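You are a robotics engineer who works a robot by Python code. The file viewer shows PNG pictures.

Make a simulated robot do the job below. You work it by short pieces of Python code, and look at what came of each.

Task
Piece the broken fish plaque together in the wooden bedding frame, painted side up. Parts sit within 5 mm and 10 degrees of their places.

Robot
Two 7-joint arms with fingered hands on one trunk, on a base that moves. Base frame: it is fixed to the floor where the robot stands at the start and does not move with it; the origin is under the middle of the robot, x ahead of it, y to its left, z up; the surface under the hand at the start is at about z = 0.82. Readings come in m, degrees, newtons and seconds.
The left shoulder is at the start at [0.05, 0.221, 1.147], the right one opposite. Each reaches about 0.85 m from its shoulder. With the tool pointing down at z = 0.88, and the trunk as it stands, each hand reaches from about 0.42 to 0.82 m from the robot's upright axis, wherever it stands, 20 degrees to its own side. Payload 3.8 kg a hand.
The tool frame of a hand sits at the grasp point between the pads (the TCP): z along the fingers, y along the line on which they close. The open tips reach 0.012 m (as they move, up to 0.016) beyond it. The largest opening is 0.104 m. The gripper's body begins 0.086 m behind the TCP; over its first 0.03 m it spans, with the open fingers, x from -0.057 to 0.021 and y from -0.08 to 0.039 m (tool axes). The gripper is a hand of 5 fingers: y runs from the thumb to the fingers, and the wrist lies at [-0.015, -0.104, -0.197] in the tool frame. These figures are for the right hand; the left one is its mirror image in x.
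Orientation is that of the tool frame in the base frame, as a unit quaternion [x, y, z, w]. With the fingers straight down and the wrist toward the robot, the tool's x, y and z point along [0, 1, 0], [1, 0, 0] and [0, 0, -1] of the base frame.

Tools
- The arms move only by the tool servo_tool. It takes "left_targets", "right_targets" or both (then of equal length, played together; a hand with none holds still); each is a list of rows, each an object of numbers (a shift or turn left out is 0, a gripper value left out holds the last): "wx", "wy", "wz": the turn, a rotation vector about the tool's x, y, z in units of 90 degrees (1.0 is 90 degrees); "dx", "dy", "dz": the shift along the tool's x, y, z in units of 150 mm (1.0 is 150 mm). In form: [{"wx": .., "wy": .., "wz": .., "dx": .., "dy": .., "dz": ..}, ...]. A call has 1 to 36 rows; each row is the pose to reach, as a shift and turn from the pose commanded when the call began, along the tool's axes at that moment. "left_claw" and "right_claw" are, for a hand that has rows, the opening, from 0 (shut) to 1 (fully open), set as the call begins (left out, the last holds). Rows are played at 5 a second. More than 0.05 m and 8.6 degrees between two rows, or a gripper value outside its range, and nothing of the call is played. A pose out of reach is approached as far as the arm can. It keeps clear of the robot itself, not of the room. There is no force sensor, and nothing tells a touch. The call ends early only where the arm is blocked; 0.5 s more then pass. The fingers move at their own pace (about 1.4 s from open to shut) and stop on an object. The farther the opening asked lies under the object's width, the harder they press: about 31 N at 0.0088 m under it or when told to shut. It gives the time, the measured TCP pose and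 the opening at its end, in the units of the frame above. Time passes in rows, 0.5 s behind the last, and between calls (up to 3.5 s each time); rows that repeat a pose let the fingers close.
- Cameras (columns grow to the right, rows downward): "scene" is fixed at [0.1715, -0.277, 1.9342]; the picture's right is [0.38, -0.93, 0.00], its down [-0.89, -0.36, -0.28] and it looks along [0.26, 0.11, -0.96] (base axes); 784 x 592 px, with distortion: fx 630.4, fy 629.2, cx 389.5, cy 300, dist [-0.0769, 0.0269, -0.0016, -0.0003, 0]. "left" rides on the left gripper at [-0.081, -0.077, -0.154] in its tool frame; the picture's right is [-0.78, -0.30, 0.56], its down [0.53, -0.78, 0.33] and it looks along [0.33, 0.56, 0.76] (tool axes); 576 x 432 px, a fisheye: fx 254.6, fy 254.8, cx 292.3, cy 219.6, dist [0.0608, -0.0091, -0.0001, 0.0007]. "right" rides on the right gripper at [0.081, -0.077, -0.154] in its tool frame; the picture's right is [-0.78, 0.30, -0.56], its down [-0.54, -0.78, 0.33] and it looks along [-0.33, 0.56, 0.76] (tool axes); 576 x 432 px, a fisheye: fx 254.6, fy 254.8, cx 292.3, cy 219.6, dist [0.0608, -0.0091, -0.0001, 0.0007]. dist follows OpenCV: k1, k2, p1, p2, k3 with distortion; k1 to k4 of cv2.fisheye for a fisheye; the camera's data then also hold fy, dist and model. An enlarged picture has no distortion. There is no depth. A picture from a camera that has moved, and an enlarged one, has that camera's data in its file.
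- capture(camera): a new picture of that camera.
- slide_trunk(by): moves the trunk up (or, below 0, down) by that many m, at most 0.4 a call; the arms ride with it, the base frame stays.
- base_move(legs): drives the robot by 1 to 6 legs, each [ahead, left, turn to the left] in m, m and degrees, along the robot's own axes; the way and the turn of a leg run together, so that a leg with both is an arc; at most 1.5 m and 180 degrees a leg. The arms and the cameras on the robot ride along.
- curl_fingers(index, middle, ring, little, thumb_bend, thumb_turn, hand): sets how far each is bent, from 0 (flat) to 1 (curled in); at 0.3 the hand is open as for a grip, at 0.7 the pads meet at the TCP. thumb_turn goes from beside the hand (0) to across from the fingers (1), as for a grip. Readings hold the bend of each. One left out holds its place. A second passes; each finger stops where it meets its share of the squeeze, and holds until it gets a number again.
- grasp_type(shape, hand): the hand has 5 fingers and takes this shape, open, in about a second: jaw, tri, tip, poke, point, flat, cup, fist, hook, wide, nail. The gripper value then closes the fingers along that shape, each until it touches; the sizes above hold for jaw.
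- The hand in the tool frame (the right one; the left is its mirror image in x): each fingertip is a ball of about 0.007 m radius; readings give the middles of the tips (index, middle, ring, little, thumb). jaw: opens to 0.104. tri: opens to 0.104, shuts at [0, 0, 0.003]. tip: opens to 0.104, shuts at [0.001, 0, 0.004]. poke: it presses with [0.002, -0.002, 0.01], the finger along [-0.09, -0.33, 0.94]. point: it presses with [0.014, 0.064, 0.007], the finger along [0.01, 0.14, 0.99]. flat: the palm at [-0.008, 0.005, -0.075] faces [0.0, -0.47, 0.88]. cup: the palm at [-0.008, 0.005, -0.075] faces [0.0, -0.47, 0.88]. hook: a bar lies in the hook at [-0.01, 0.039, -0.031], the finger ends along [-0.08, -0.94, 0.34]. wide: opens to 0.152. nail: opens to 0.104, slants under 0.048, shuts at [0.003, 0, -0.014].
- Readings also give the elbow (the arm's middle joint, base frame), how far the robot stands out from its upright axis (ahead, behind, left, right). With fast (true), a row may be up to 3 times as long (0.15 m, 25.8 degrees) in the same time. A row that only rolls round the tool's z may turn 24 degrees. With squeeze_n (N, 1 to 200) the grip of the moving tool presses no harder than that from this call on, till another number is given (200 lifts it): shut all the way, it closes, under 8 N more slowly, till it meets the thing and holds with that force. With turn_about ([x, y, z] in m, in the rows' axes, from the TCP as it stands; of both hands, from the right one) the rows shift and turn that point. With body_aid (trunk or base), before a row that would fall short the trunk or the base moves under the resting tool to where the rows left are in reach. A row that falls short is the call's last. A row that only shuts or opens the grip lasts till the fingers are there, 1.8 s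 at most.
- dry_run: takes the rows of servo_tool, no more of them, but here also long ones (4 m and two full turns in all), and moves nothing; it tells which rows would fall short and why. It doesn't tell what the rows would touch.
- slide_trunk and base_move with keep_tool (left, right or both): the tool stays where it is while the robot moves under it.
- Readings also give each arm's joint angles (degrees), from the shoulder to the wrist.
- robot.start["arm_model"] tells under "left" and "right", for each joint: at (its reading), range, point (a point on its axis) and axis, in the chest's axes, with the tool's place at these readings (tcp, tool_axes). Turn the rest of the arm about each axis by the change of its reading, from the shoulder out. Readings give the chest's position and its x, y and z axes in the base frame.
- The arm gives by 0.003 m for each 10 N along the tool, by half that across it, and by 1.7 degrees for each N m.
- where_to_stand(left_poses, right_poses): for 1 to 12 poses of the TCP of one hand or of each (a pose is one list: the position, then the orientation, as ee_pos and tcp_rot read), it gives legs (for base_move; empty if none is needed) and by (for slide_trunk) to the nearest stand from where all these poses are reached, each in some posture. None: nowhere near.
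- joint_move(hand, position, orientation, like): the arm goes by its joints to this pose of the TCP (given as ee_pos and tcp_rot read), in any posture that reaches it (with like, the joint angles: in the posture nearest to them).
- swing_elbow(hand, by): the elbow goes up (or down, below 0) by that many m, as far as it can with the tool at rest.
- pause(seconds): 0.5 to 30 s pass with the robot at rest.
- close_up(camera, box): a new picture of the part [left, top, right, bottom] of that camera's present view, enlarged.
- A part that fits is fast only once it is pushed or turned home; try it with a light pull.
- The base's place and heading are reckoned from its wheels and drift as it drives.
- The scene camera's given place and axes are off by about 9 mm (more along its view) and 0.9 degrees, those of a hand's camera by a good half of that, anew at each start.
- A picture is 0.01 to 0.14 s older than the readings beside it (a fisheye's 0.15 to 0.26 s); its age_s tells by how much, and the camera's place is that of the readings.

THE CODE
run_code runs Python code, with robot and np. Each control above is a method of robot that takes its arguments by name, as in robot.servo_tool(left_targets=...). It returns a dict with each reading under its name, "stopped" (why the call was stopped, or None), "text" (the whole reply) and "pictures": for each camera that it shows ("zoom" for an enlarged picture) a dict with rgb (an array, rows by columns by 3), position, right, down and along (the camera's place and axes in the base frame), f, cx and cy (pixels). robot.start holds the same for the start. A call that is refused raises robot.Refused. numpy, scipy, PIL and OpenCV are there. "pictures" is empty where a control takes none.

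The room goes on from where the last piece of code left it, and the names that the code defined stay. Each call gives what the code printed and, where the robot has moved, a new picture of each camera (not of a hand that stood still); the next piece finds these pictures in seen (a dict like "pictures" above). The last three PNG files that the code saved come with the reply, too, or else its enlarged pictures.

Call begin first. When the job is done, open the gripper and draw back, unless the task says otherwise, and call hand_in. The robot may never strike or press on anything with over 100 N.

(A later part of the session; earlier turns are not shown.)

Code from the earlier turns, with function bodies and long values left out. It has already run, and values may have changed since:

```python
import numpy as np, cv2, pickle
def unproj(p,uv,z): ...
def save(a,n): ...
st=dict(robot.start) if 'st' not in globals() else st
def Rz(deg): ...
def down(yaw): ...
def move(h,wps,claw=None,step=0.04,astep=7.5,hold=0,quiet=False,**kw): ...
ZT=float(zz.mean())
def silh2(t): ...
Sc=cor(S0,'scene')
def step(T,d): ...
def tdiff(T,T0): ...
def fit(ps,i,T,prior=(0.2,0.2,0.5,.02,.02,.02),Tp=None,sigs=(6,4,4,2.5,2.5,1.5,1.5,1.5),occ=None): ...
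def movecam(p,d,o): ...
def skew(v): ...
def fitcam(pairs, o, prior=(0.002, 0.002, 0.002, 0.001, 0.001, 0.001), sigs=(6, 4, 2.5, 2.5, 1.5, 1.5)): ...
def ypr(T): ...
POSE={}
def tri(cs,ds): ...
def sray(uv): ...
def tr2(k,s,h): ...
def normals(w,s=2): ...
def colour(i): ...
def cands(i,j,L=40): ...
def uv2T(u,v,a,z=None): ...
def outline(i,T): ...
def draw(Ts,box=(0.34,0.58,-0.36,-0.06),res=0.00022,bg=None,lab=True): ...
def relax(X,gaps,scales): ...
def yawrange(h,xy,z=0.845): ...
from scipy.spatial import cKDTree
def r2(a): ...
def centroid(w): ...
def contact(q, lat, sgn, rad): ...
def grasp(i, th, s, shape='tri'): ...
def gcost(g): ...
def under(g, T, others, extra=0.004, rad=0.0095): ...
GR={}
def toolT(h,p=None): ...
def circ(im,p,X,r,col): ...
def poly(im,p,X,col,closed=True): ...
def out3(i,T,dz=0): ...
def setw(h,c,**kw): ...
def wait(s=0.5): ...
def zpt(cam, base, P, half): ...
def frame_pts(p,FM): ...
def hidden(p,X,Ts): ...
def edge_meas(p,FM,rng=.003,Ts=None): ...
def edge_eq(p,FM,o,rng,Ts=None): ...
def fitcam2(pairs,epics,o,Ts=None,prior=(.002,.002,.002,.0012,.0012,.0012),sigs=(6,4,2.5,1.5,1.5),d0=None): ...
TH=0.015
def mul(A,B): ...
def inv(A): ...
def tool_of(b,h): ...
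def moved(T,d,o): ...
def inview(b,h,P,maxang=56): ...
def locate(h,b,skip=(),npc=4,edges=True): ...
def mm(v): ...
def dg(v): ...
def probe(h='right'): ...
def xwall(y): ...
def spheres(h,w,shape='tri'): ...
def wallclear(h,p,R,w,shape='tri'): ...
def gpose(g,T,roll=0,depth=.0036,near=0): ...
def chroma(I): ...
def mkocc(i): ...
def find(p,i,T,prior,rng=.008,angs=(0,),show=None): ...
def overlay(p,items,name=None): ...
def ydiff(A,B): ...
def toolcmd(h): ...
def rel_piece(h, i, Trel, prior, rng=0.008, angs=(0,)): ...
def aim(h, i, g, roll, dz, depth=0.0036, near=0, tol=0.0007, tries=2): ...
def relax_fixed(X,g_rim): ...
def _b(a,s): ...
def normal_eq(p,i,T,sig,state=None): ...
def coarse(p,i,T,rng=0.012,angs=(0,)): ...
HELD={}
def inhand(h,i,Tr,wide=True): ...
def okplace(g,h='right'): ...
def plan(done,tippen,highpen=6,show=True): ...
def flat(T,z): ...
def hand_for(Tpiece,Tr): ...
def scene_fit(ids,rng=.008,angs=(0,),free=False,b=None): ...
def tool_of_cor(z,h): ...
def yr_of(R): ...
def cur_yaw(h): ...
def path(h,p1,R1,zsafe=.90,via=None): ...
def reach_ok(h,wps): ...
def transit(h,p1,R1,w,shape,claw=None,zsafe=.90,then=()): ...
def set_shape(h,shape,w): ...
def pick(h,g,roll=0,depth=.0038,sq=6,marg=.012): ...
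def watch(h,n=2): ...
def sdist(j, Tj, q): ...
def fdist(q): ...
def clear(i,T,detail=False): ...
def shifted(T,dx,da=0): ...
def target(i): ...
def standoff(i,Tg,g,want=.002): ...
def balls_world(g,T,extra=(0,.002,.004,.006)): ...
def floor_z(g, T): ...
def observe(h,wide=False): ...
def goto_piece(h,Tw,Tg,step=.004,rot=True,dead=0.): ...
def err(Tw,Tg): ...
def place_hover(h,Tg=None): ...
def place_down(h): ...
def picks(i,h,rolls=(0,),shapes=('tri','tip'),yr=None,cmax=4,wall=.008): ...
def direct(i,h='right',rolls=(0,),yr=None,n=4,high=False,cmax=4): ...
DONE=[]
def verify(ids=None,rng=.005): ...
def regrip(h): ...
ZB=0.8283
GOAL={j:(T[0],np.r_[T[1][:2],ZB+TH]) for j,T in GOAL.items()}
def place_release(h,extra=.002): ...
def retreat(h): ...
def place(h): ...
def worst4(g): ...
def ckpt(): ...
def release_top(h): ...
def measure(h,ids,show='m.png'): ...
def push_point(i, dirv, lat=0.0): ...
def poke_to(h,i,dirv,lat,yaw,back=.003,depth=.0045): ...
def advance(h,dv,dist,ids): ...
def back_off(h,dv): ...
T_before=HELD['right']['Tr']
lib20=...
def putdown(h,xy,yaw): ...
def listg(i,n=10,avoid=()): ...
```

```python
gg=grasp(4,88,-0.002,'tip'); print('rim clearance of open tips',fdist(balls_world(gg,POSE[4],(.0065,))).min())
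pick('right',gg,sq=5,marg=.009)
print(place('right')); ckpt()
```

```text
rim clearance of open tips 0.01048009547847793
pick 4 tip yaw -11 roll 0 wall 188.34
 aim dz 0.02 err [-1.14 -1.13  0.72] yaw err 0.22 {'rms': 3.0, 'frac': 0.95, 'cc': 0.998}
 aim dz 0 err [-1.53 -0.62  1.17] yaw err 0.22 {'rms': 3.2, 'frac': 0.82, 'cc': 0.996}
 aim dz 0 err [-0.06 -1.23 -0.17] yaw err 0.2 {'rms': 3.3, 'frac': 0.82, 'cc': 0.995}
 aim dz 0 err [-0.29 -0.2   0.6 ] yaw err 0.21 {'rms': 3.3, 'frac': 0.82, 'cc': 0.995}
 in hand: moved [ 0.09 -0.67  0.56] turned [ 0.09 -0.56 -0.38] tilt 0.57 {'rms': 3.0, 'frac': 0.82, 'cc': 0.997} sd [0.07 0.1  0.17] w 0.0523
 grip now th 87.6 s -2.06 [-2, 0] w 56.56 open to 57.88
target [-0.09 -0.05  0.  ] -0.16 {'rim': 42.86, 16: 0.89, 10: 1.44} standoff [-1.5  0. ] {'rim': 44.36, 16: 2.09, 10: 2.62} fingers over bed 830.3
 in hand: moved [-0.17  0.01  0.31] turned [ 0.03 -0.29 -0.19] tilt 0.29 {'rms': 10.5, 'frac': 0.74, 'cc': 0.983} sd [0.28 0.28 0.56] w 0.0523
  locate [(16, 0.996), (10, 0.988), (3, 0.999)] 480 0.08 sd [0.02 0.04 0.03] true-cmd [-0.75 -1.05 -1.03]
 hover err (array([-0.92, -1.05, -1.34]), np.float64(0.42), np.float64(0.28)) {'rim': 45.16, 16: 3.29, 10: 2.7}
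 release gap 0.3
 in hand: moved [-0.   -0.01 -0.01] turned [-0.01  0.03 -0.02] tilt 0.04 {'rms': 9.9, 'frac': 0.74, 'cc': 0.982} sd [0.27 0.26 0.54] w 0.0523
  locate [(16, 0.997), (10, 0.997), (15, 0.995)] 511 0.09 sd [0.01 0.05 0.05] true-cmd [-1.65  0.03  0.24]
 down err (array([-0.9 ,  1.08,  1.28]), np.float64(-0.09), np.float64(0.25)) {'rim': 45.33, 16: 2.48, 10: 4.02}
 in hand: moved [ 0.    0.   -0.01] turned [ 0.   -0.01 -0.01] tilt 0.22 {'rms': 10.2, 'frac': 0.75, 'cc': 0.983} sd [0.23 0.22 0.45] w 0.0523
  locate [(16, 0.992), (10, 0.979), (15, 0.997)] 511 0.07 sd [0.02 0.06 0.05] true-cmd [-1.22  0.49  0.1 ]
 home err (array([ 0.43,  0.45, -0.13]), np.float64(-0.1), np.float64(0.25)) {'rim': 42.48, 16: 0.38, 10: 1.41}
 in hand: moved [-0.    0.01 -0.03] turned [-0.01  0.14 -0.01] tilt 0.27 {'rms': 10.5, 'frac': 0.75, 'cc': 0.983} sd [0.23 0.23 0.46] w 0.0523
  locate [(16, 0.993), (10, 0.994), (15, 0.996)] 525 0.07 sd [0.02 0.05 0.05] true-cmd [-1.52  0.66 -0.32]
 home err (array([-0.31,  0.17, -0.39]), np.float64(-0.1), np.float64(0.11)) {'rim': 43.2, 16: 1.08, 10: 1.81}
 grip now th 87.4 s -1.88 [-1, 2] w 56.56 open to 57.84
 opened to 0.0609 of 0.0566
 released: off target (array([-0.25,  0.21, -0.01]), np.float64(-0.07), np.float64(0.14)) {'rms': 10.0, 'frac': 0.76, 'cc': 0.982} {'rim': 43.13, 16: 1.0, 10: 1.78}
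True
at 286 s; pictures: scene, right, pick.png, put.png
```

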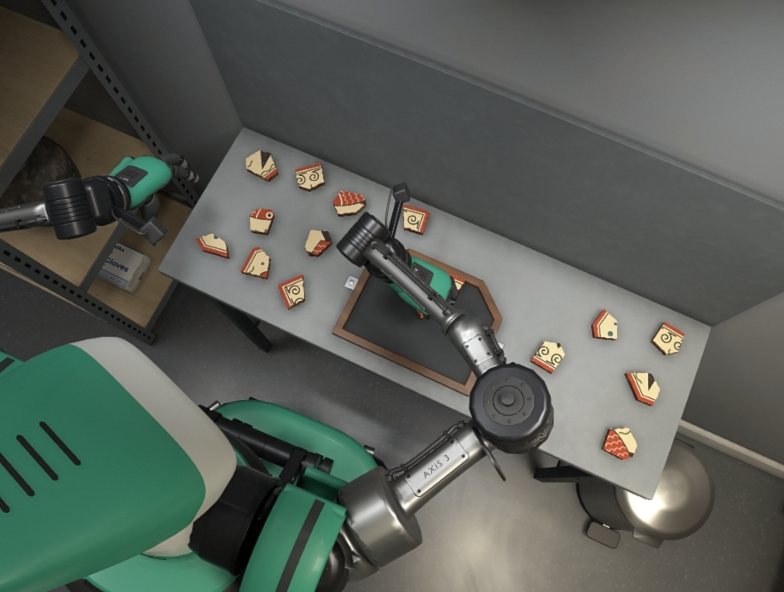

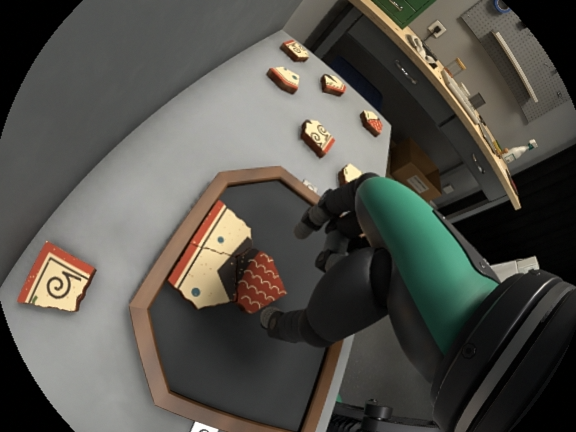

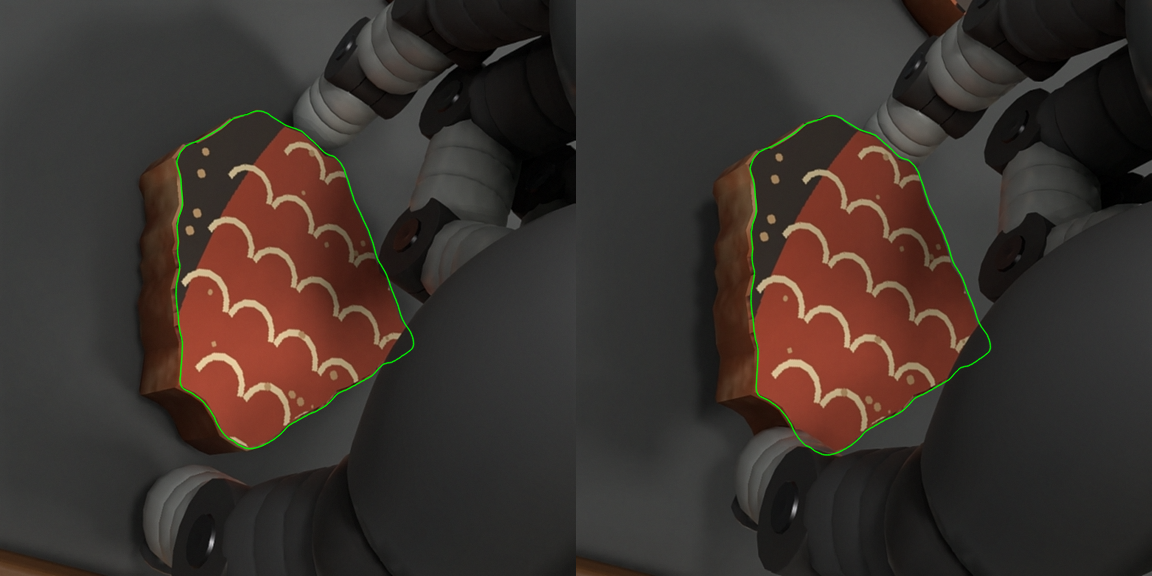

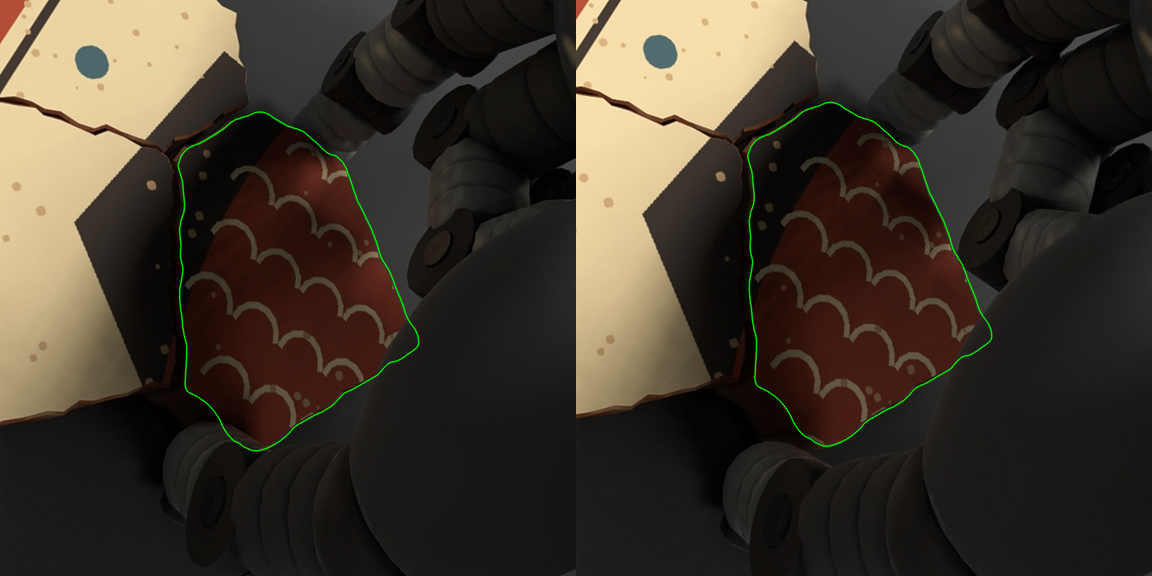

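```python
def listp(i,h,n=6,yr=None,wall=.014):
    res=sorted(picks(i,h,(0,-10,10,-15,15,-20,20,-25,25,-30,30),yr=yr,cmax=3,wall=wall),key=lambda r:r[0]['c']+abs(r[1])*.02); out=[]
    for r in res:
        if not any(o[0]['shape']==r[0]['shape'] and abs(o[2]-r[2])<14 for o in out): out.append(r)
    for g,roll,yaw,cl in out[:n]: print('  ',h,i,g['shape'],'th',g['th'],'s',round(g['s']*1e3),'c',round(g['c'],1),g['ang'],'w4',round(g['w4']),'w',round(g['w']*1e3),'roll',roll,'yaw',round(yaw),'wall',round(cl*1e3),'hit',sorted(g['hit']))
for j in (0,3,1):
    print(j,'goal yaw',round(ypr(GOAL[j])[0])); listp(j,'left',4); listp(j,'right',4); listg(j,5,DONE)
print(st['left_elbow'],st['right_elbow'],st['right_joint angles'],unproj(Sc,[[152,342]],0.0))
```

```text
0 goal yaw 23
   left 0 tip th 60 s -2 c 1.2 [2, -3] w4 12 w 63 roll -10 yaw 60 wall 24 hit [17]
   left 0 tip th 300 s -2 c 1.2 [10, -1] w4 17 w 56 roll 15 yaw -60 wall 18 hit [1, 3, 14]
   left 0 tip th 240 s 3 c 1.2 [4, -8] w4 11 w 63 roll 25 yaw -120 wall 19 hit [17]
   left 0 tri th 52 s 0 c 1.7 [1, -1, -10] w4 13 w 64 roll 0 yaw 52 wall 15 hit [6, 17]
   right 0 tri th 304 s 2 c 1.1 [12, 3, 6] w4 6 w 55 roll 0 yaw -56 wall 17 hit [1, 3, 14]
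   right 0 tip th 300 s -2 c 1.2 [10, -1] w4 17 w 56 roll 0 yaw -60 wall 14 hit [1, 3, 14]
   right 0 tip th 316 s 5 c 1.5 [-1, 1] w4 19 w 54 roll 0 yaw -44 wall 16 hit [1, 3, 14]
   right 0 tip th 60 s -2 c 1.2 [2, -3] w4 12 w 63 roll -15 yaw 60 wall 16 hit [17]
   tip th 180 s -1 c 0.7 [7, -5] w4 11 w 50 place yaw -157 hit [3, 6, 14]
   tip th 0 s 1 c 0.8 [6, -6] w4 12 w 50 place yaw 23 hit [3, 6, 14]
   tri th 4 s 3 c 0.9 [4, 2, -3] w4 15 w 50 place yaw 27 hit [3, 6, 14, 17]
   tri th 304 s 2 c 1.1 [12, 3, 6] w4 6 w 55 place yaw -33 hit [1, 3, 14]
   tri th 172 s 1 c 1.1 [-5, -4, -1] w4 19 w 51 place yaw -165 hit [3, 6, 14]
3 goal yaw -98
   left 3 tip th 288 s -3 c 1.8 [-13, -7] w4 15 w 44 roll 30 yaw -72 wall 14 hit [0]
   left 3 tip th 92 s -1 c 2.6 [18, -3] w4 19 w 47 roll -30 yaw 92 wall 16 hit [0]
   left 3 tip th 272 s 0 c 2.7 [3, -20] w4 21 w 47 roll 30 yaw -88 wall 18 hit [0]
   right 3 tip th 280 s 4 c 1.3 [-6, -12] w4 11 w 47 roll 25 yaw -80 wall 21 hit [0]
   right 3 tip th 104 s -5 c 1.2 [4, 10] w4 11 w 47 roll -30 yaw 104 wall 17 hit [0]
   tip th 188 s 0 c 0.3 [3, 3] w4 10 w 46 place yaw 90 hit [1]
   tip th 8 s 1 c 0.4 [-3, -3] w4 9 w 46 place yaw -90 hit [1]
   tri th 8 s 1 c 0.4 [-1, -2, -3] w4 9 w 46 place yaw -90 hit [1]
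   tri th 184 s -3 c 0.5 [-8, -1, 0] w4 1 w 46 place yaw 86 hit [0, 1]
   tri th 104 s 0 c 0.9 [0, 5, 8] w4 11 w 45 place yaw 6 hit [0]
1 goal yaw 140
   left 1 tip th 44 s 1 c 0.5 [-7, -2] w4 11 w 47 roll -25 yaw 44 wall 14 hit [17]
   left 1 tip th 296 s 0 c 1.1 [6, -2] w4 17 w 53 roll 30 yaw -64 wall 15 hit [3, 13]
   left 1 tip th 312 s -5 c 2.2 [1, 4] w4 20 w 52 roll 30 yaw -48 wall 15 hit [3, 13]
   left 1 tip th 268 s 0 c 2.4 [1, -2] w4 24 w 63 roll 25 yaw -92 wall 19 hit [3, 13, 17]
   right 1 tip th 44 s 2 c 0.7 [-7, -2] w4 14 w 48 roll -30 yaw 44 wall 15 hit [17]
   right 1 tip th 300 s 2 c 1.0 [11, -1] w4 13 w 52 roll 20 yaw -60 wall 15 hit [3, 13]
   right 1 tip th 112 s 2 c 1.5 [7, -1] w4 20 w 53 roll -30 yaw 112 wall 22 hit [3, 13]
   right 1 tip th 268 s 0 c 2.4 [1, -2] w4 24 w 63 roll 25 yaw -92 wall 15 hit [3, 13, 17]
   tip th 224 s 0 c 0.4 [3, 7] w4 8 w 47 place yaw 3 hit [17]
   tri th 44 s 0 c 0.4 [-8, -7, -6] w4 4 w 47 place yaw -177 hit [17]
   tip th 44 s 0 c 0.5 [-8, -6] w4 9 w 47 place yaw -177 hit [17]
   tri th 300 s 2 c 0.9 [5, -10, -1] w4 13 w 52 place yaw 79 hit [3, 13]
   tri th 228 s 2 c 0.9 [4, -1, 10] w4 12 w 46 place yaw 7 hit [0, 17]
[0.1574, 0.4948, 1.1678] [0.2963, -0.3772, 1.1894] [111.4, 37.7, -112.7, 104.3, 80.1, -106.5, 154.5] [[0.2657 0.6054 0.    ]]
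at 286 s; pictures: none, as the robot has not moved
```

```python
PARK={'right':([0.40,-0.52,1.0],0),'left':([0.40,0.18,1.02],0)}
def park(h):
    p,y=PARK[h]; transit(h,np.array(p),down(y),.07,'tri',zsafe=.92)
park('right'); _=verify()
pick('left',grasp(0,300,-0.002,'tip'),roll=18,sq=5); regrip('left'); print(st['left_elbow'])
```

```text
scene 16 moved [0.14 0.02] -0.14 off goal [ 0.15 -0.5 ] -0.1 0.999 0.98
  scene 10 moved [-0.08 -0.03] -0.02 off goal [0.59 0.87] 0.03 0.999 0.99
  scene 4 moved [ 0.14 -0.04] -0.03 off goal [-0.2   0.12] -0.26 0.998 0.97
pick 0 tip yaw -60 roll 18 wall 21.76
 aim dz 0.02 err [-1.44  0.94 -0.2 ] yaw err 0.22 {'rms': 3.0, 'frac': 0.85, 'cc': 0.994}
 aim dz 0 err [-1.04  2.42 -0.76] yaw err 0.24 {'rms': 3.9, 'frac': 0.71, 'cc': 0.986}
 aim dz 0 err [-0.3  -0.02  0.33] yaw err 0.25 {'rms': 3.6, 'frac': 0.71, 'cc': 0.99}
 in hand: moved [-0.18 -0.45  0.41] turned [-0.49 -0.89  0.93] tilt 0.91 {'rms': 3.6, 'frac': 0.66, 'cc': 0.986} sd [0.2  0.03 0.18] w 0.0504
 grip now th -59.0 s -1.9 [11, -1] w 56.28 open to 57.36
[0.2526, 0.4297, 1.0974]
at 302 s; pictures: scene, right, left, pick.png
```

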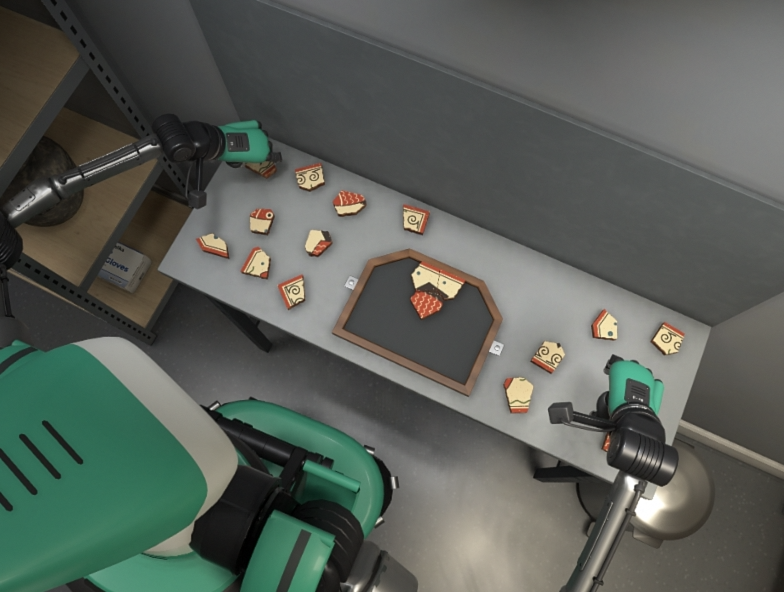

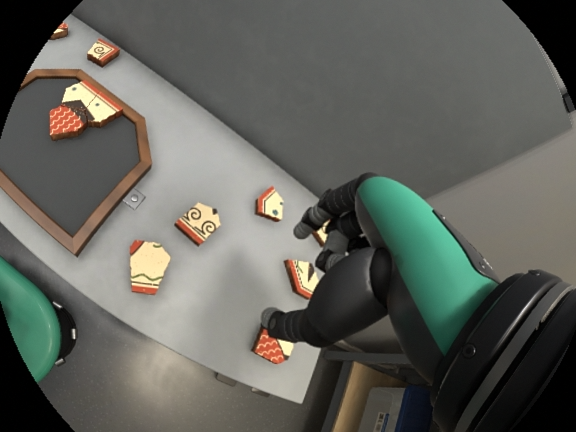

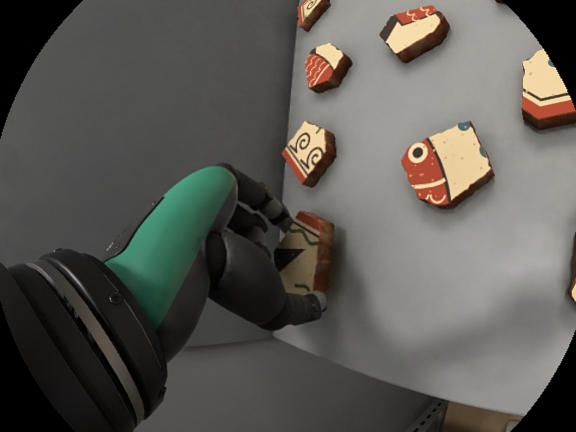

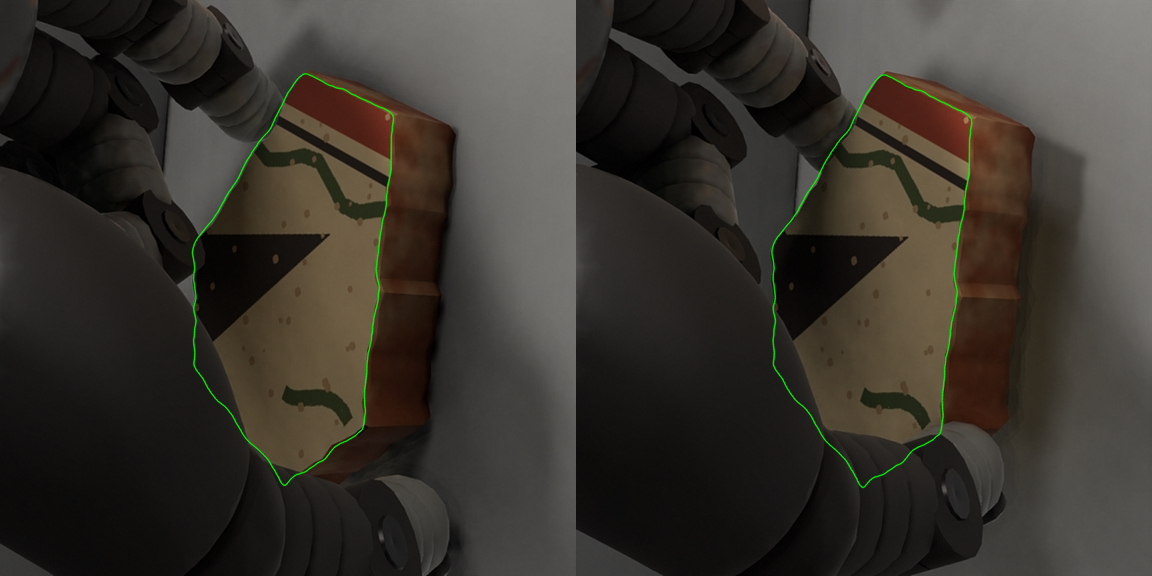

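```python
putdown('left',[0.44,-0.138],15); park('left')
pick('right',grasp(0,4,0.003,'tri'),sq=6)
print(place('right')); ckpt()
```

```text
grip now th -59.0 s -1.9 [11, -1] w 56.28 open to 57.36
 in hand: moved [-0.1   0.11  0.14] turned [ 0.09 -0.13  0.06] tilt 0.17 {'rms': 3.2, 'frac': 0.73, 'cc': 0.987} sd [0.19 0.04 0.17] w 0.0506
  locate [(4, 0.881), (10, 0.989), (6, 0.409)] 664 0.05 sd [0.06 0.05 0.05] true-cmd [-1.61  1.37  0.33]
 grip now th -58.9 s -1.84 [11, 0] w 56.27 open to 57.15
  seen 0 moved [ 0.66 -0.18] -0.02 off goal [  6.01 159.49] -7.69 0.997 
pick 0 tri yaw 19 roll 0 wall 167.93
 aim dz 0.02 err [ 0.36 -0.67 -1.27] yaw err -0.15 {'rms': 3.0, 'frac': 0.88, 'cc': 0.997}
 aim dz 0 err [ 0.38  0.03 -0.85] yaw err -0.2 {'rms': 3.0, 'frac': 0.73, 'cc': 0.995}
 aim dz 0 err [0.62 0.12 0.41] yaw err -0.19 {'rms': 3.0, 'frac': 0.74, 'cc': 0.995}
 in hand: moved [-0.15 -1.78  0.88] turned [ 0.02 -0.59 -0.58] tilt 0.59 {'rms': 3.0, 'frac': 0.7, 'cc': 0.994} sd [0.25 0.16 0.43] w 0.0455
 grip now th 3.4 s 3.19 [3, 1, -3] w 50.16 open to 53.79
target [0.02 0.08 0.  ] 0.05 {'rim': 0.49} standoff [0.  1.5] {'rim': 1.99} fingers over bed 830.3
 in hand: moved [-0.13  0.03  0.05] turned [-0.03  0.4  -0.09] tilt 0.4 {'rms': 3.0, 'frac': 0.71, 'cc': 0.996} sd [0.27 0.12 0.43] w 0.0454
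  locate [(4, 0.996), (10, 0.979), (16, 0.997)] 819 0.05 sd [0.04 0.03 0.05] true-cmd [ 2.15 -0.17 -0.75]
 hover err (array([ 2.23, -0.27, -0.84]), np.float64(0.13), np.float64(0.84)) {'rim': 1.82}
 in hand: moved [-0.02  0.    0.04] turned [-0.02 -0.04  0.07] tilt 0.48 {'rms': 3.0, 'frac': 0.71, 'cc': 0.995} sd [0.24 0.12 0.38] w 0.0459
  locate [(4, 0.995), (10, 0.985), (16, 0.996)] 812 0.04 sd [0.04 0.03 0.05] true-cmd [ 2.02 -1.16 -0.02]
 hover err (array([-0.1 , -1.  ,  0.68]), np.float64(0.05), np.float64(0.23)) {'rim': 0.98}
 in hand: moved [-0.33 -0.29  0.03] turned [-0.25  0.73  0.9 ] tilt 0.47 {'rms': 3.0, 'frac': 0.71, 'cc': 0.995} sd [0.25 0.12 0.39] w 0.0456
  locate [(4, 0.996), (10, 0.981), (16, 0.997)] 811 0.04 sd [0.04 0.03 0.05] true-cmd [ 2.58 -0.29 -0.06]
 hover err (array([ 0.45,  0.44, -0.06]), np.float64(-0.83), np.float64(0.64)) {'rim': 2.45}
 release gap 0.3
 in hand: moved [-0.43  0.25 -0.06] turned [ 0.11  0.25 -1.39] tilt 0.5 {'rms': 3.0, 'frac': 0.71, 'cc': 0.995} sd [0.28 0.13 0.43] w 0.0457
  locate [(4, 0.995), (10, 0.995), (16, 0.998)] 825 0.03 sd [0.04 0.03 0.05] true-cmd [ 1.75 -1.03 -0.18]
 down err (array([-0.44, -1.04, -0.05]), np.float64(1.09), np.float64(0.57)) {'rim': 0.76}
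 in hand: moved [0.   0.01 0.03] turned [-0.01  0.06 -0.04] tilt 0.2 {'rms': 3.0, 'frac': 0.71, 'cc': 0.995} sd [0.24 0.12 0.38] w 0.0457
  locate [(4, 0.996), (10, 0.996), (16, 0.997)] 850 0.03 sd [0.04 0.03 0.05] true-cmd [ 1.65 -0.76  0.25]
 home err (array([-0.07,  0.3 ,  0.38]), np.float64(0.12), np.float64(0.11)) {'rim': 0.78}
 grip now th 2.9 s 4.03 [4, 6, 1] w 50.14 open to 53.84
 opened to 0.0561 of 0.0501
 released: off target (array([-0.09,  0.27, -0.21]), np.float64(0.19), np.float64(0.06)) {'rms': 3.0, 'frac': 0.73, 'cc': 0.995} {'rim': 0.73}
True
at 343 s; pictures: scene, right, left, m.png, pick.png, put.png
```

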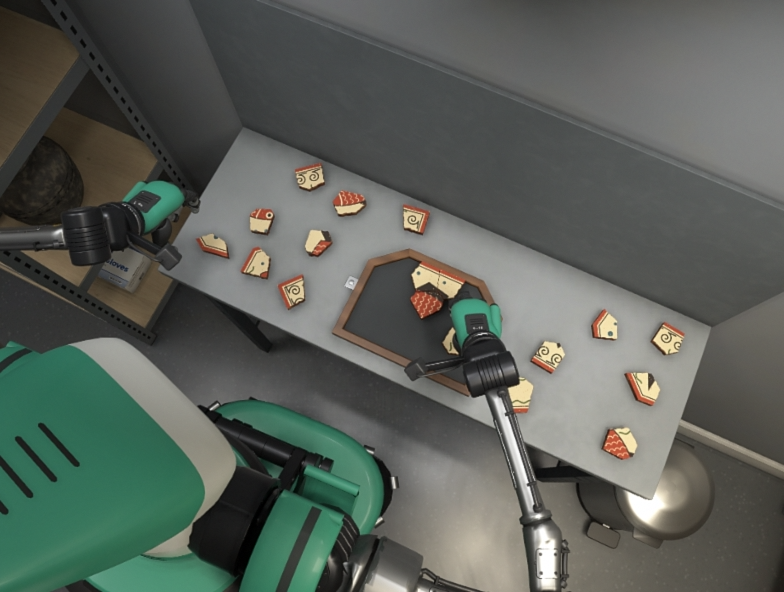

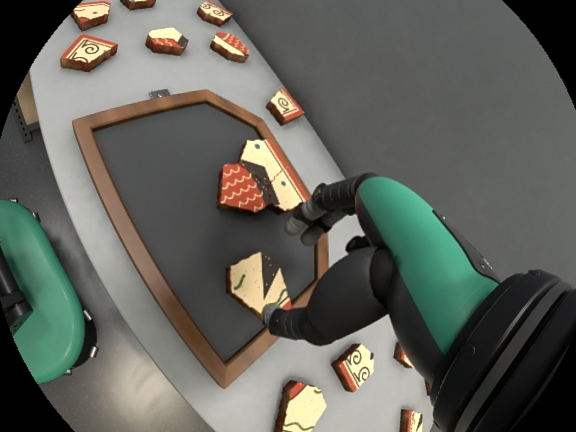

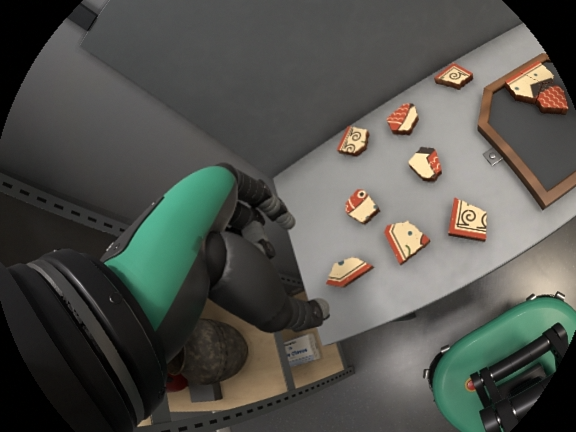

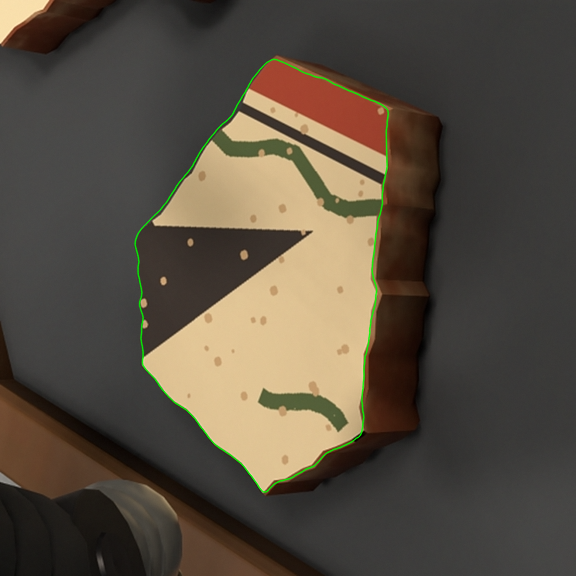

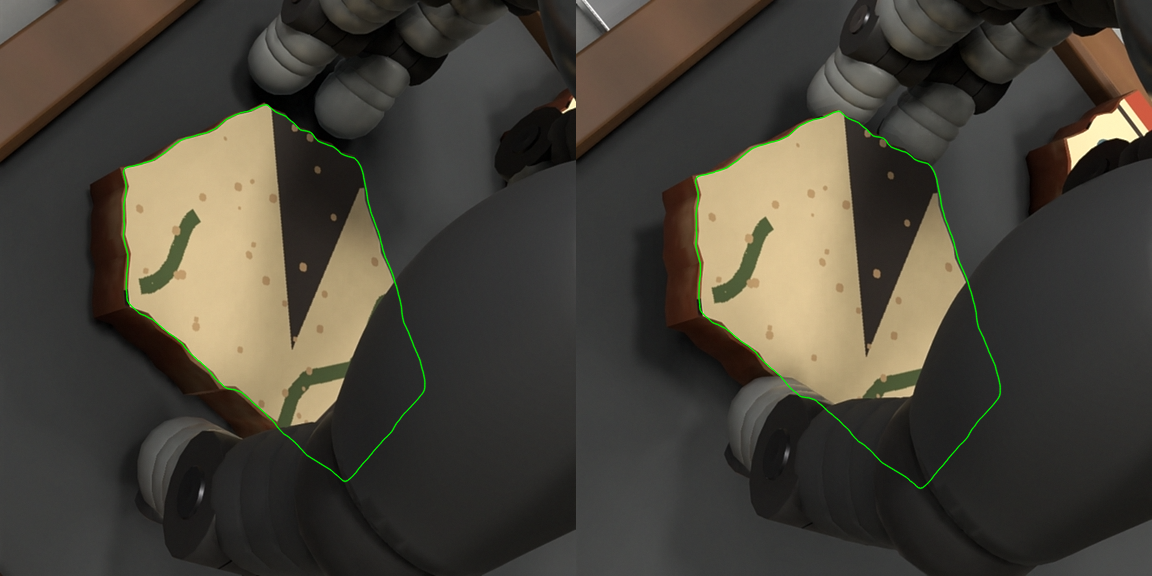

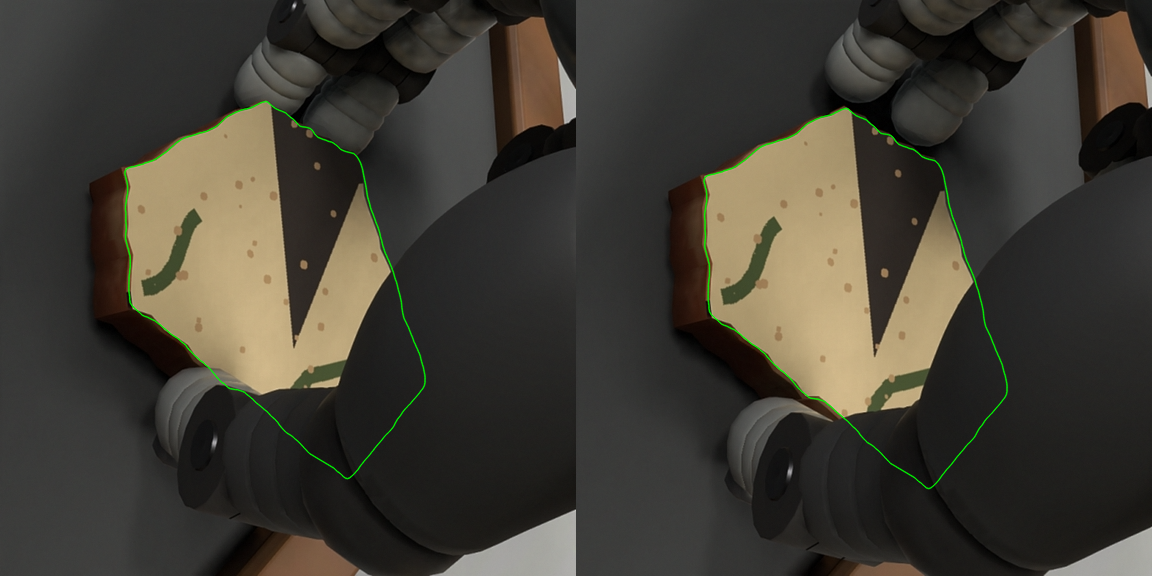

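```python
for s_ in (-.002,-.003,-.004,-.005):
    gg=grasp(3,104,s_,'tip'); print(s_,gg['ang'],round(gg['worst']),round(worst4(gg)),[round(wallclear('right',*(lambda a:(a[0],a[1].as_matrix()))(gpose(gg,POSE[3],r_,near=25)),gg['w']+.012,'tip')*1e3) for r_ in (-22,-25,-28,-30)])
pick('right',grasp(3,104,-0.004,'tip'),roll=-29,sq=6,depth=.0048); regrip('right'); print(st['right_elbow'])
```

```text
-0.002 [10, 8] 15 21 [6, 15, 20, 20]
-0.003 [5, 11] 11 20 [5, 14, 19, 19]
-0.004 [5, 10] 11 15 [4, 14, 18, 18]
-0.005 [4, 10] 11 11 [3, 13, 17, 17]
pick 3 tip yaw 104 roll -29 wall 17.54
 aim dz 0.02 err [1.19 2.53 0.75] yaw err 0.14 {'rms': 9.0, 'frac': 0.82, 'cc': 0.993}
 aim dz 0.02 err [0.47 0.   1.44] yaw err 0.08 {'rms': 9.2, 'frac': 0.82, 'cc': 0.992}
 aim dz 0 err [0.95 0.08 0.72] yaw err 0.17 {'rms': 9.1, 'frac': 0.83, 'cc': 0.994}
 aim dz 0 err [ 0.48 -0.37 -0.07] yaw err 0.14 {'rms': 9.1, 'frac': 0.83, 'cc': 0.994}
 in hand: moved [ 0.8  -2.26 -0.71] turned [ 0.19 -1.09  0.03] tilt 1.1 {'rms': 13.0, 'frac': 0.8, 'cc': 0.984} sd [0.59 0.52 0.46] w 0.0408
 grip now th 104.1 s -4.95 [5, 10] w 47.01 open to 51.68
[0.2871, -0.3941, 1.1068]
at 357 s; pictures: scene, right, pick.png
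```

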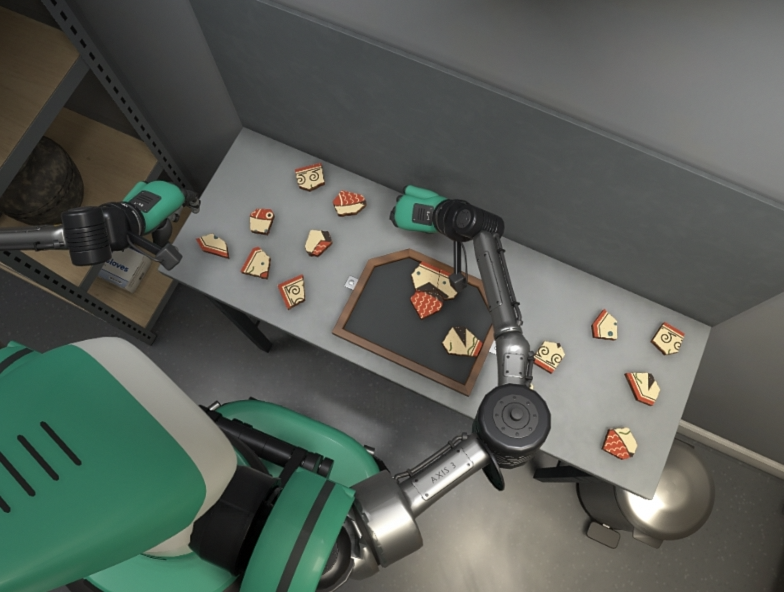

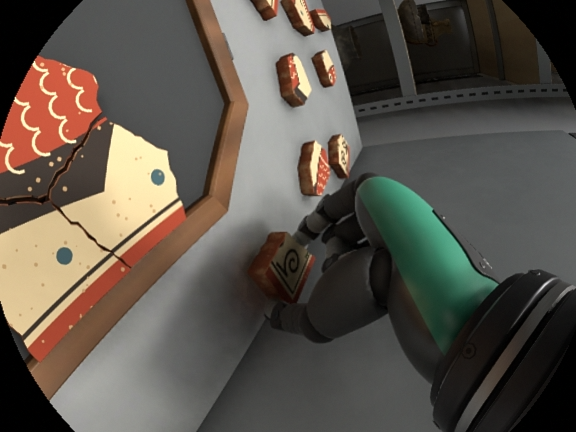

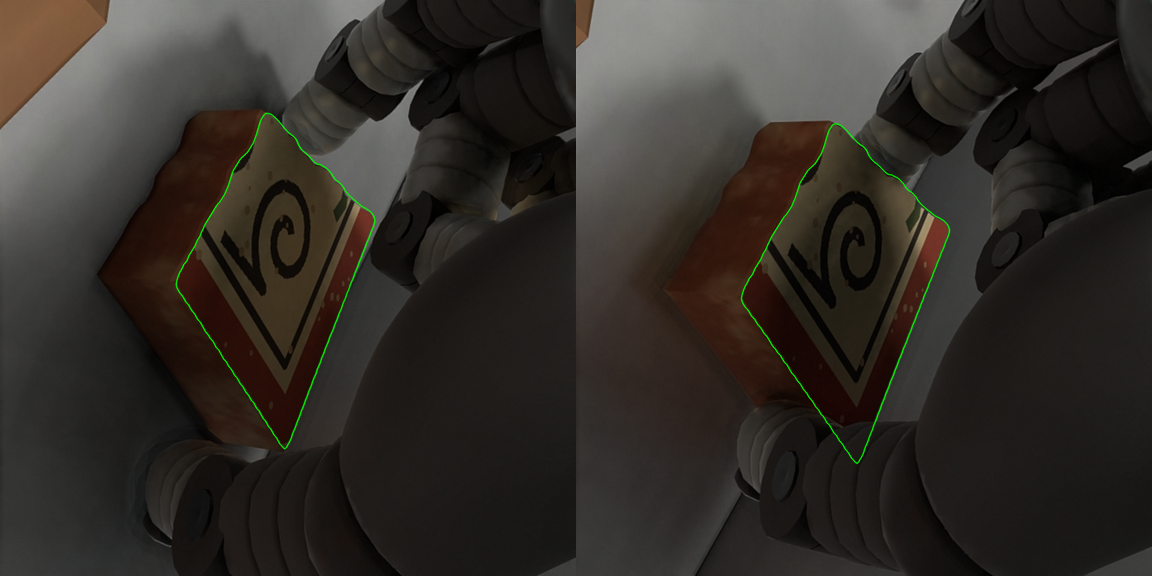

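```python
putdown('right',[0.432,-0.148],-100)
pick('right',grasp(3,188,0.0,'tip'),sq=5,depth=.0034)
regrip('right'); place_hover('right'); place_down('right')
H=HELD['right']; save(overlay(H['z'],[(3,H['Tw'],(0,255,0))]),'a.png')
```

```text
grip now th 104.1 s -4.95 [5, 10] w 47.01 open to 51.68
 in hand: moved [0.21 0.05 0.61] turned [-0.   -1.18  0.28] tilt 1.19 {'rms': 3.4, 'frac': 0.8, 'cc': 0.997} sd [0.12 0.19 0.13] w 0.0402
  locate [(15, 0.365)] 756 0.05 sd [0.04 0.04 0.05] true-cmd [ 1.26 -0.68  1.57]
 grip now th 104.4 s -4.75 [4, 11] w 46.98 open to 51.59
  seen 3 moved [-0.66  0.42] -0.63 off goal [ 41.2  160.41] -2.63 0.998 
pick 3 tip yaw 87 roll 0 wall 162.74
 aim dz 0.02 err [1.14 0.62 0.07] yaw err 0.07 {'rms': 5.5, 'frac': 0.76, 'cc': 0.996}
 aim dz 0 err [ 1.81  0.13 -1.65] yaw err 0.03 {'rms': 6.9, 'frac': 0.73, 'cc': 0.992}
 aim dz 0 err [ 0.16 -0.57  0.85] yaw err 0.01 {'rms': 6.6, 'frac': 0.72, 'cc': 0.994}
 aim dz 0 err [-0.09  0.34  0.55] yaw err 0.04 {'rms': 6.8, 'frac': 0.73, 'cc': 0.993}
 in hand: moved [-0.15 -1.76  0.05] turned [0.4  0.44 0.08] tilt 0.59 {'rms': 6.7, 'frac': 0.69, 'cc': 0.993} sd [0.24 0.2  0.48] w 0.043
 grip now th -171.9 s 0.13 [5, 4] w 46.19 open to 49.76
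target [0.03 0.11 0.  ] 0.03 {'rim': 0.49, 0: 1.02} standoff [0.25 0.43] {'rim': 0.78, 0: 0.69} fingers over rim 835.4
 in hand: moved [ 0.22 -0.02 -0.06] turned [ 0.38  0.68 -0.91] tilt 0.78 {'rms': 6.7, 'frac': 0.69, 'cc': 0.991} sd [0.23 0.21 0.47] w 0.0434
  locate [] 493 0.02 sd [0.07 0.11 0.12] true-cmd [1.5  1.61 0.2 ]
 hover err (array([1.27, 1.59, 0.24]), np.float64(0.85), np.float64(0.98)) {'rim': 1.62, 0: -1.49}
 in hand: moved [ 0.01 -0.   -0.01] turned [-0.05  0.09 -0.02] tilt 0.2 {'rms': 7.1, 'frac': 0.69, 'cc': 0.991} sd [0.21 0.18 0.41] w 0.0434
  locate [] 516 0.03 sd [0.07 0.09 0.11] true-cmd [2.19 1.44 0.32]
 hover err (array([ 0.68, -0.15,  0.12]), np.float64(0.32), np.float64(0.32)) {'rim': 0.72, 0: 0.07}
 in hand: moved [-0.01  0.01  0.03] turned [0.04 0.03 0.03] tilt 0.19 {'rms': 6.8, 'frac': 0.69, 'cc': 0.992} sd [0.21 0.18 0.4 ] w 0.0434
  locate [] 491 0.02 sd [0.07 0.12 0.12] true-cmd [2.37 2.12 0.96]
 hover err (array([0.18, 0.71, 0.59]), np.float64(-0.2), np.float64(0.21)) {'rim': 0.86, 0: 0.18}
 hover not settled
 release gap 4.22
 in hand: moved [-0.06 -0.12  0.33] turned [-0.94 -0.84  1.04] tilt 1.44 {'rms': 7.1, 'frac': 0.69, 'cc': 0.991} sd [0.26 0.22 0.49] w 0.0428
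  locate [] 420 0.03 sd [0.19 0.4  0.47] true-cmd [2.12 1.99 1.83]
 down err (array([-0.36, -0.99, -0.05]), np.float64(-0.92), np.float64(1.33)) {'rim': -0.52, 0: 1.21}
 in hand: moved [-0.26 -0.29 -0.03] turned [ 0.09  0.73 -0.28] tilt 0.6 {'rms': 7.1, 'frac': 0.69, 'cc': 0.991} sd [0.21 0.18 0.42] w 0.043
  locate [] 486 0.04 sd [0.09 0.1  0.11] true-cmd [1.75 2.6  1.79]
 home err (array([-0.1 ,  0.26,  0.07]), np.float64(0.34), np.float64(0.61)) {'rim': 0.31, 0: 0.95}
at 391 s; pictures: scene, right, m.png, pick.png, a.png
```

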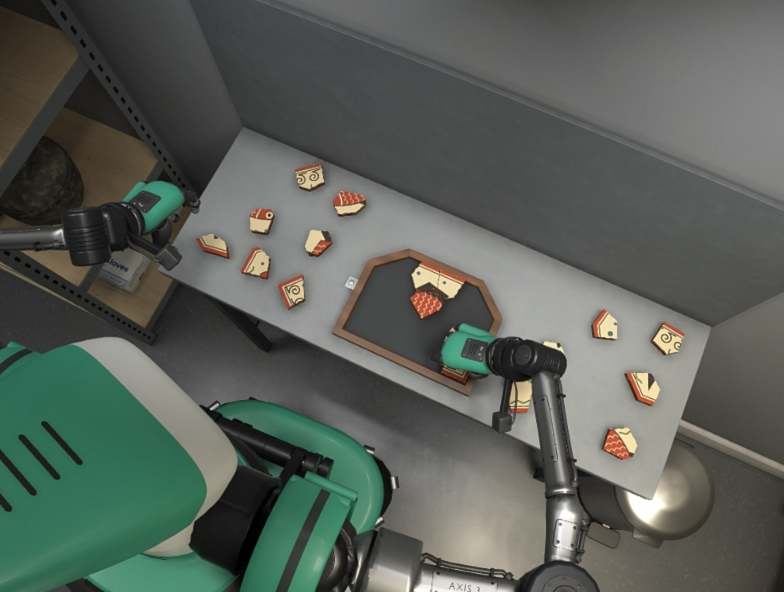

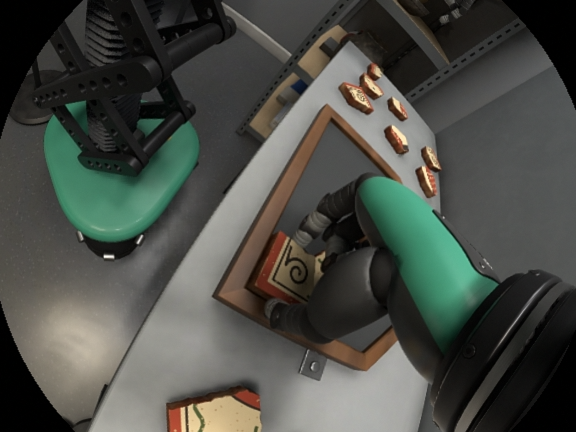

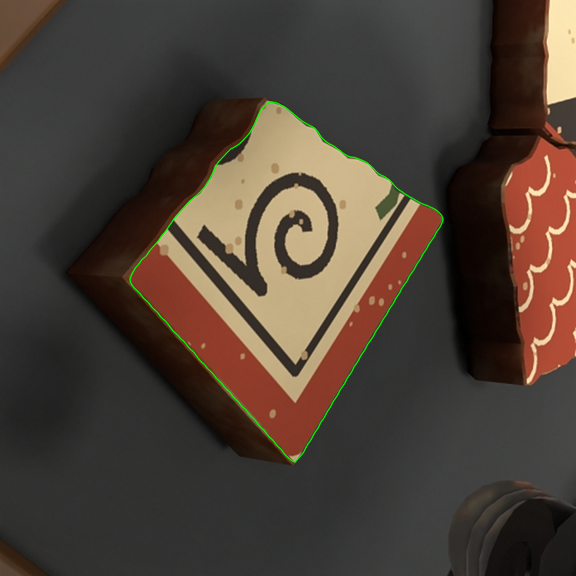

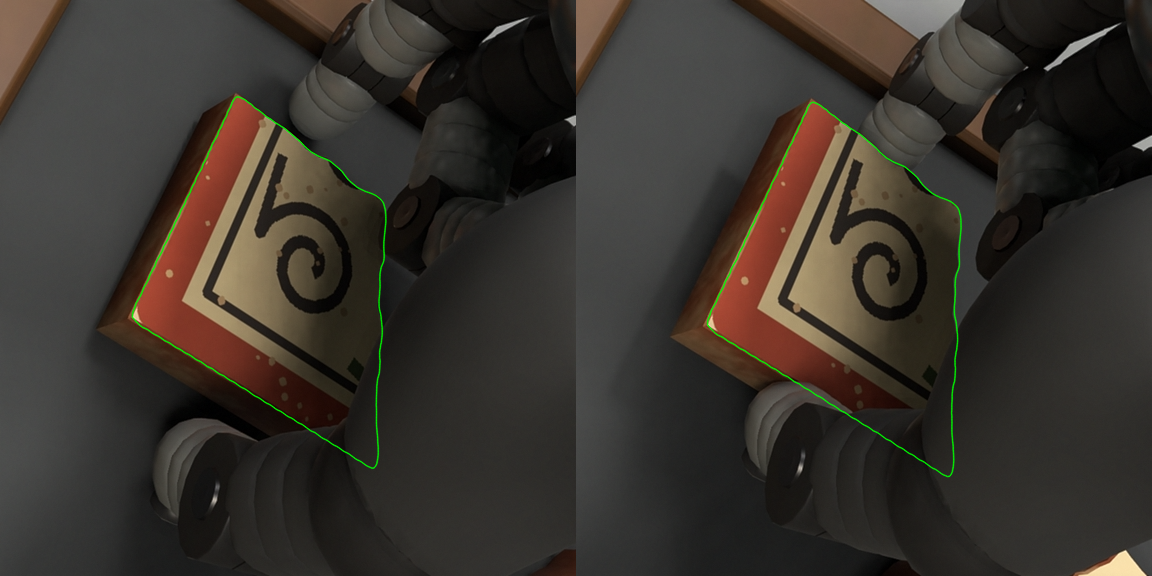

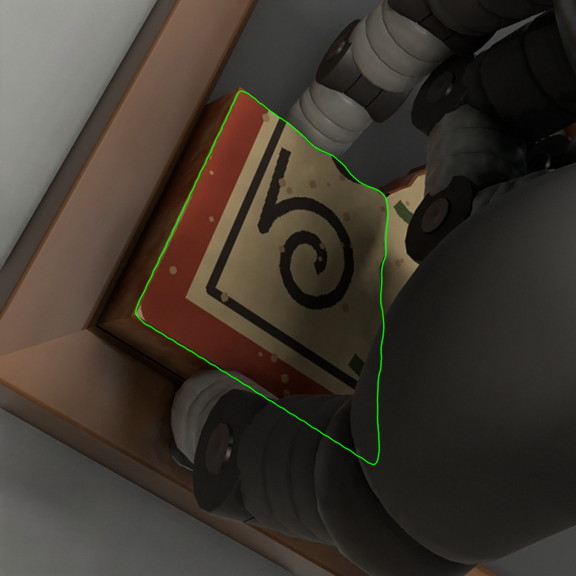

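```python
ok=place_release('right'); ckpt()
if ok:
    park('right'); _=verify([0,3])
    pick('left',grasp(1,296,0.0,'tip'),roll=30,sq=6,depth=.0048); regrip('left'); print(st['left_elbow'])
```

```text
grip now th -172.1 s 0.19 [5, 5] w 46.18 open to 50.53
 opened to 0.052 of 0.0462
 released: off target (array([0.22, 1.52, 0.48]), np.float64(0.16), np.float64(0.19)) {'rms': 6.6, 'frac': 0.74, 'cc': 0.993} {'rim': 0.63, 0: 0.24}
  scene 0 moved [-0.12  0.01] 0.03 off goal [-0.19  0.35] 0.27 0.998 0.94
  scene 3 moved [-0.22 -0.67] 0.07 off goal [0.04 0.95] 0.27 0.999 0.95
pick 1 tip yaw -64 roll 30 wall 15.32
 aim dz 0.02 err [-0.12  0.79  0.1 ] yaw err 0.11 {'rms': 3.0, 'frac': 0.85, 'cc': 0.998}
 aim dz 0 err [-0.33 -0.08 -0.96] yaw err 0.07 {'rms': 5.9, 'frac': 0.75, 'cc': 0.995}
 aim dz 0 err [-0.1  -0.05 -0.39] yaw err 0.1 {'rms': 5.5, 'frac': 0.75, 'cc': 0.995}
 in hand: moved [ 0.19 -1.59 -0.26] turned [-0.52  0.51  1.07] tilt 0.51 {'rms': 5.9, 'frac': 0.73, 'cc': 0.993} sd [0.45 0.04 0.26] w 0.0476
 grip now th -62.8 s -0.08 [6, -3] w 52.59 open to 55.84
[0.2832, 0.3867, 1.0693]
at 410 s; pictures: scene, right, left, put.png, pick.png
```

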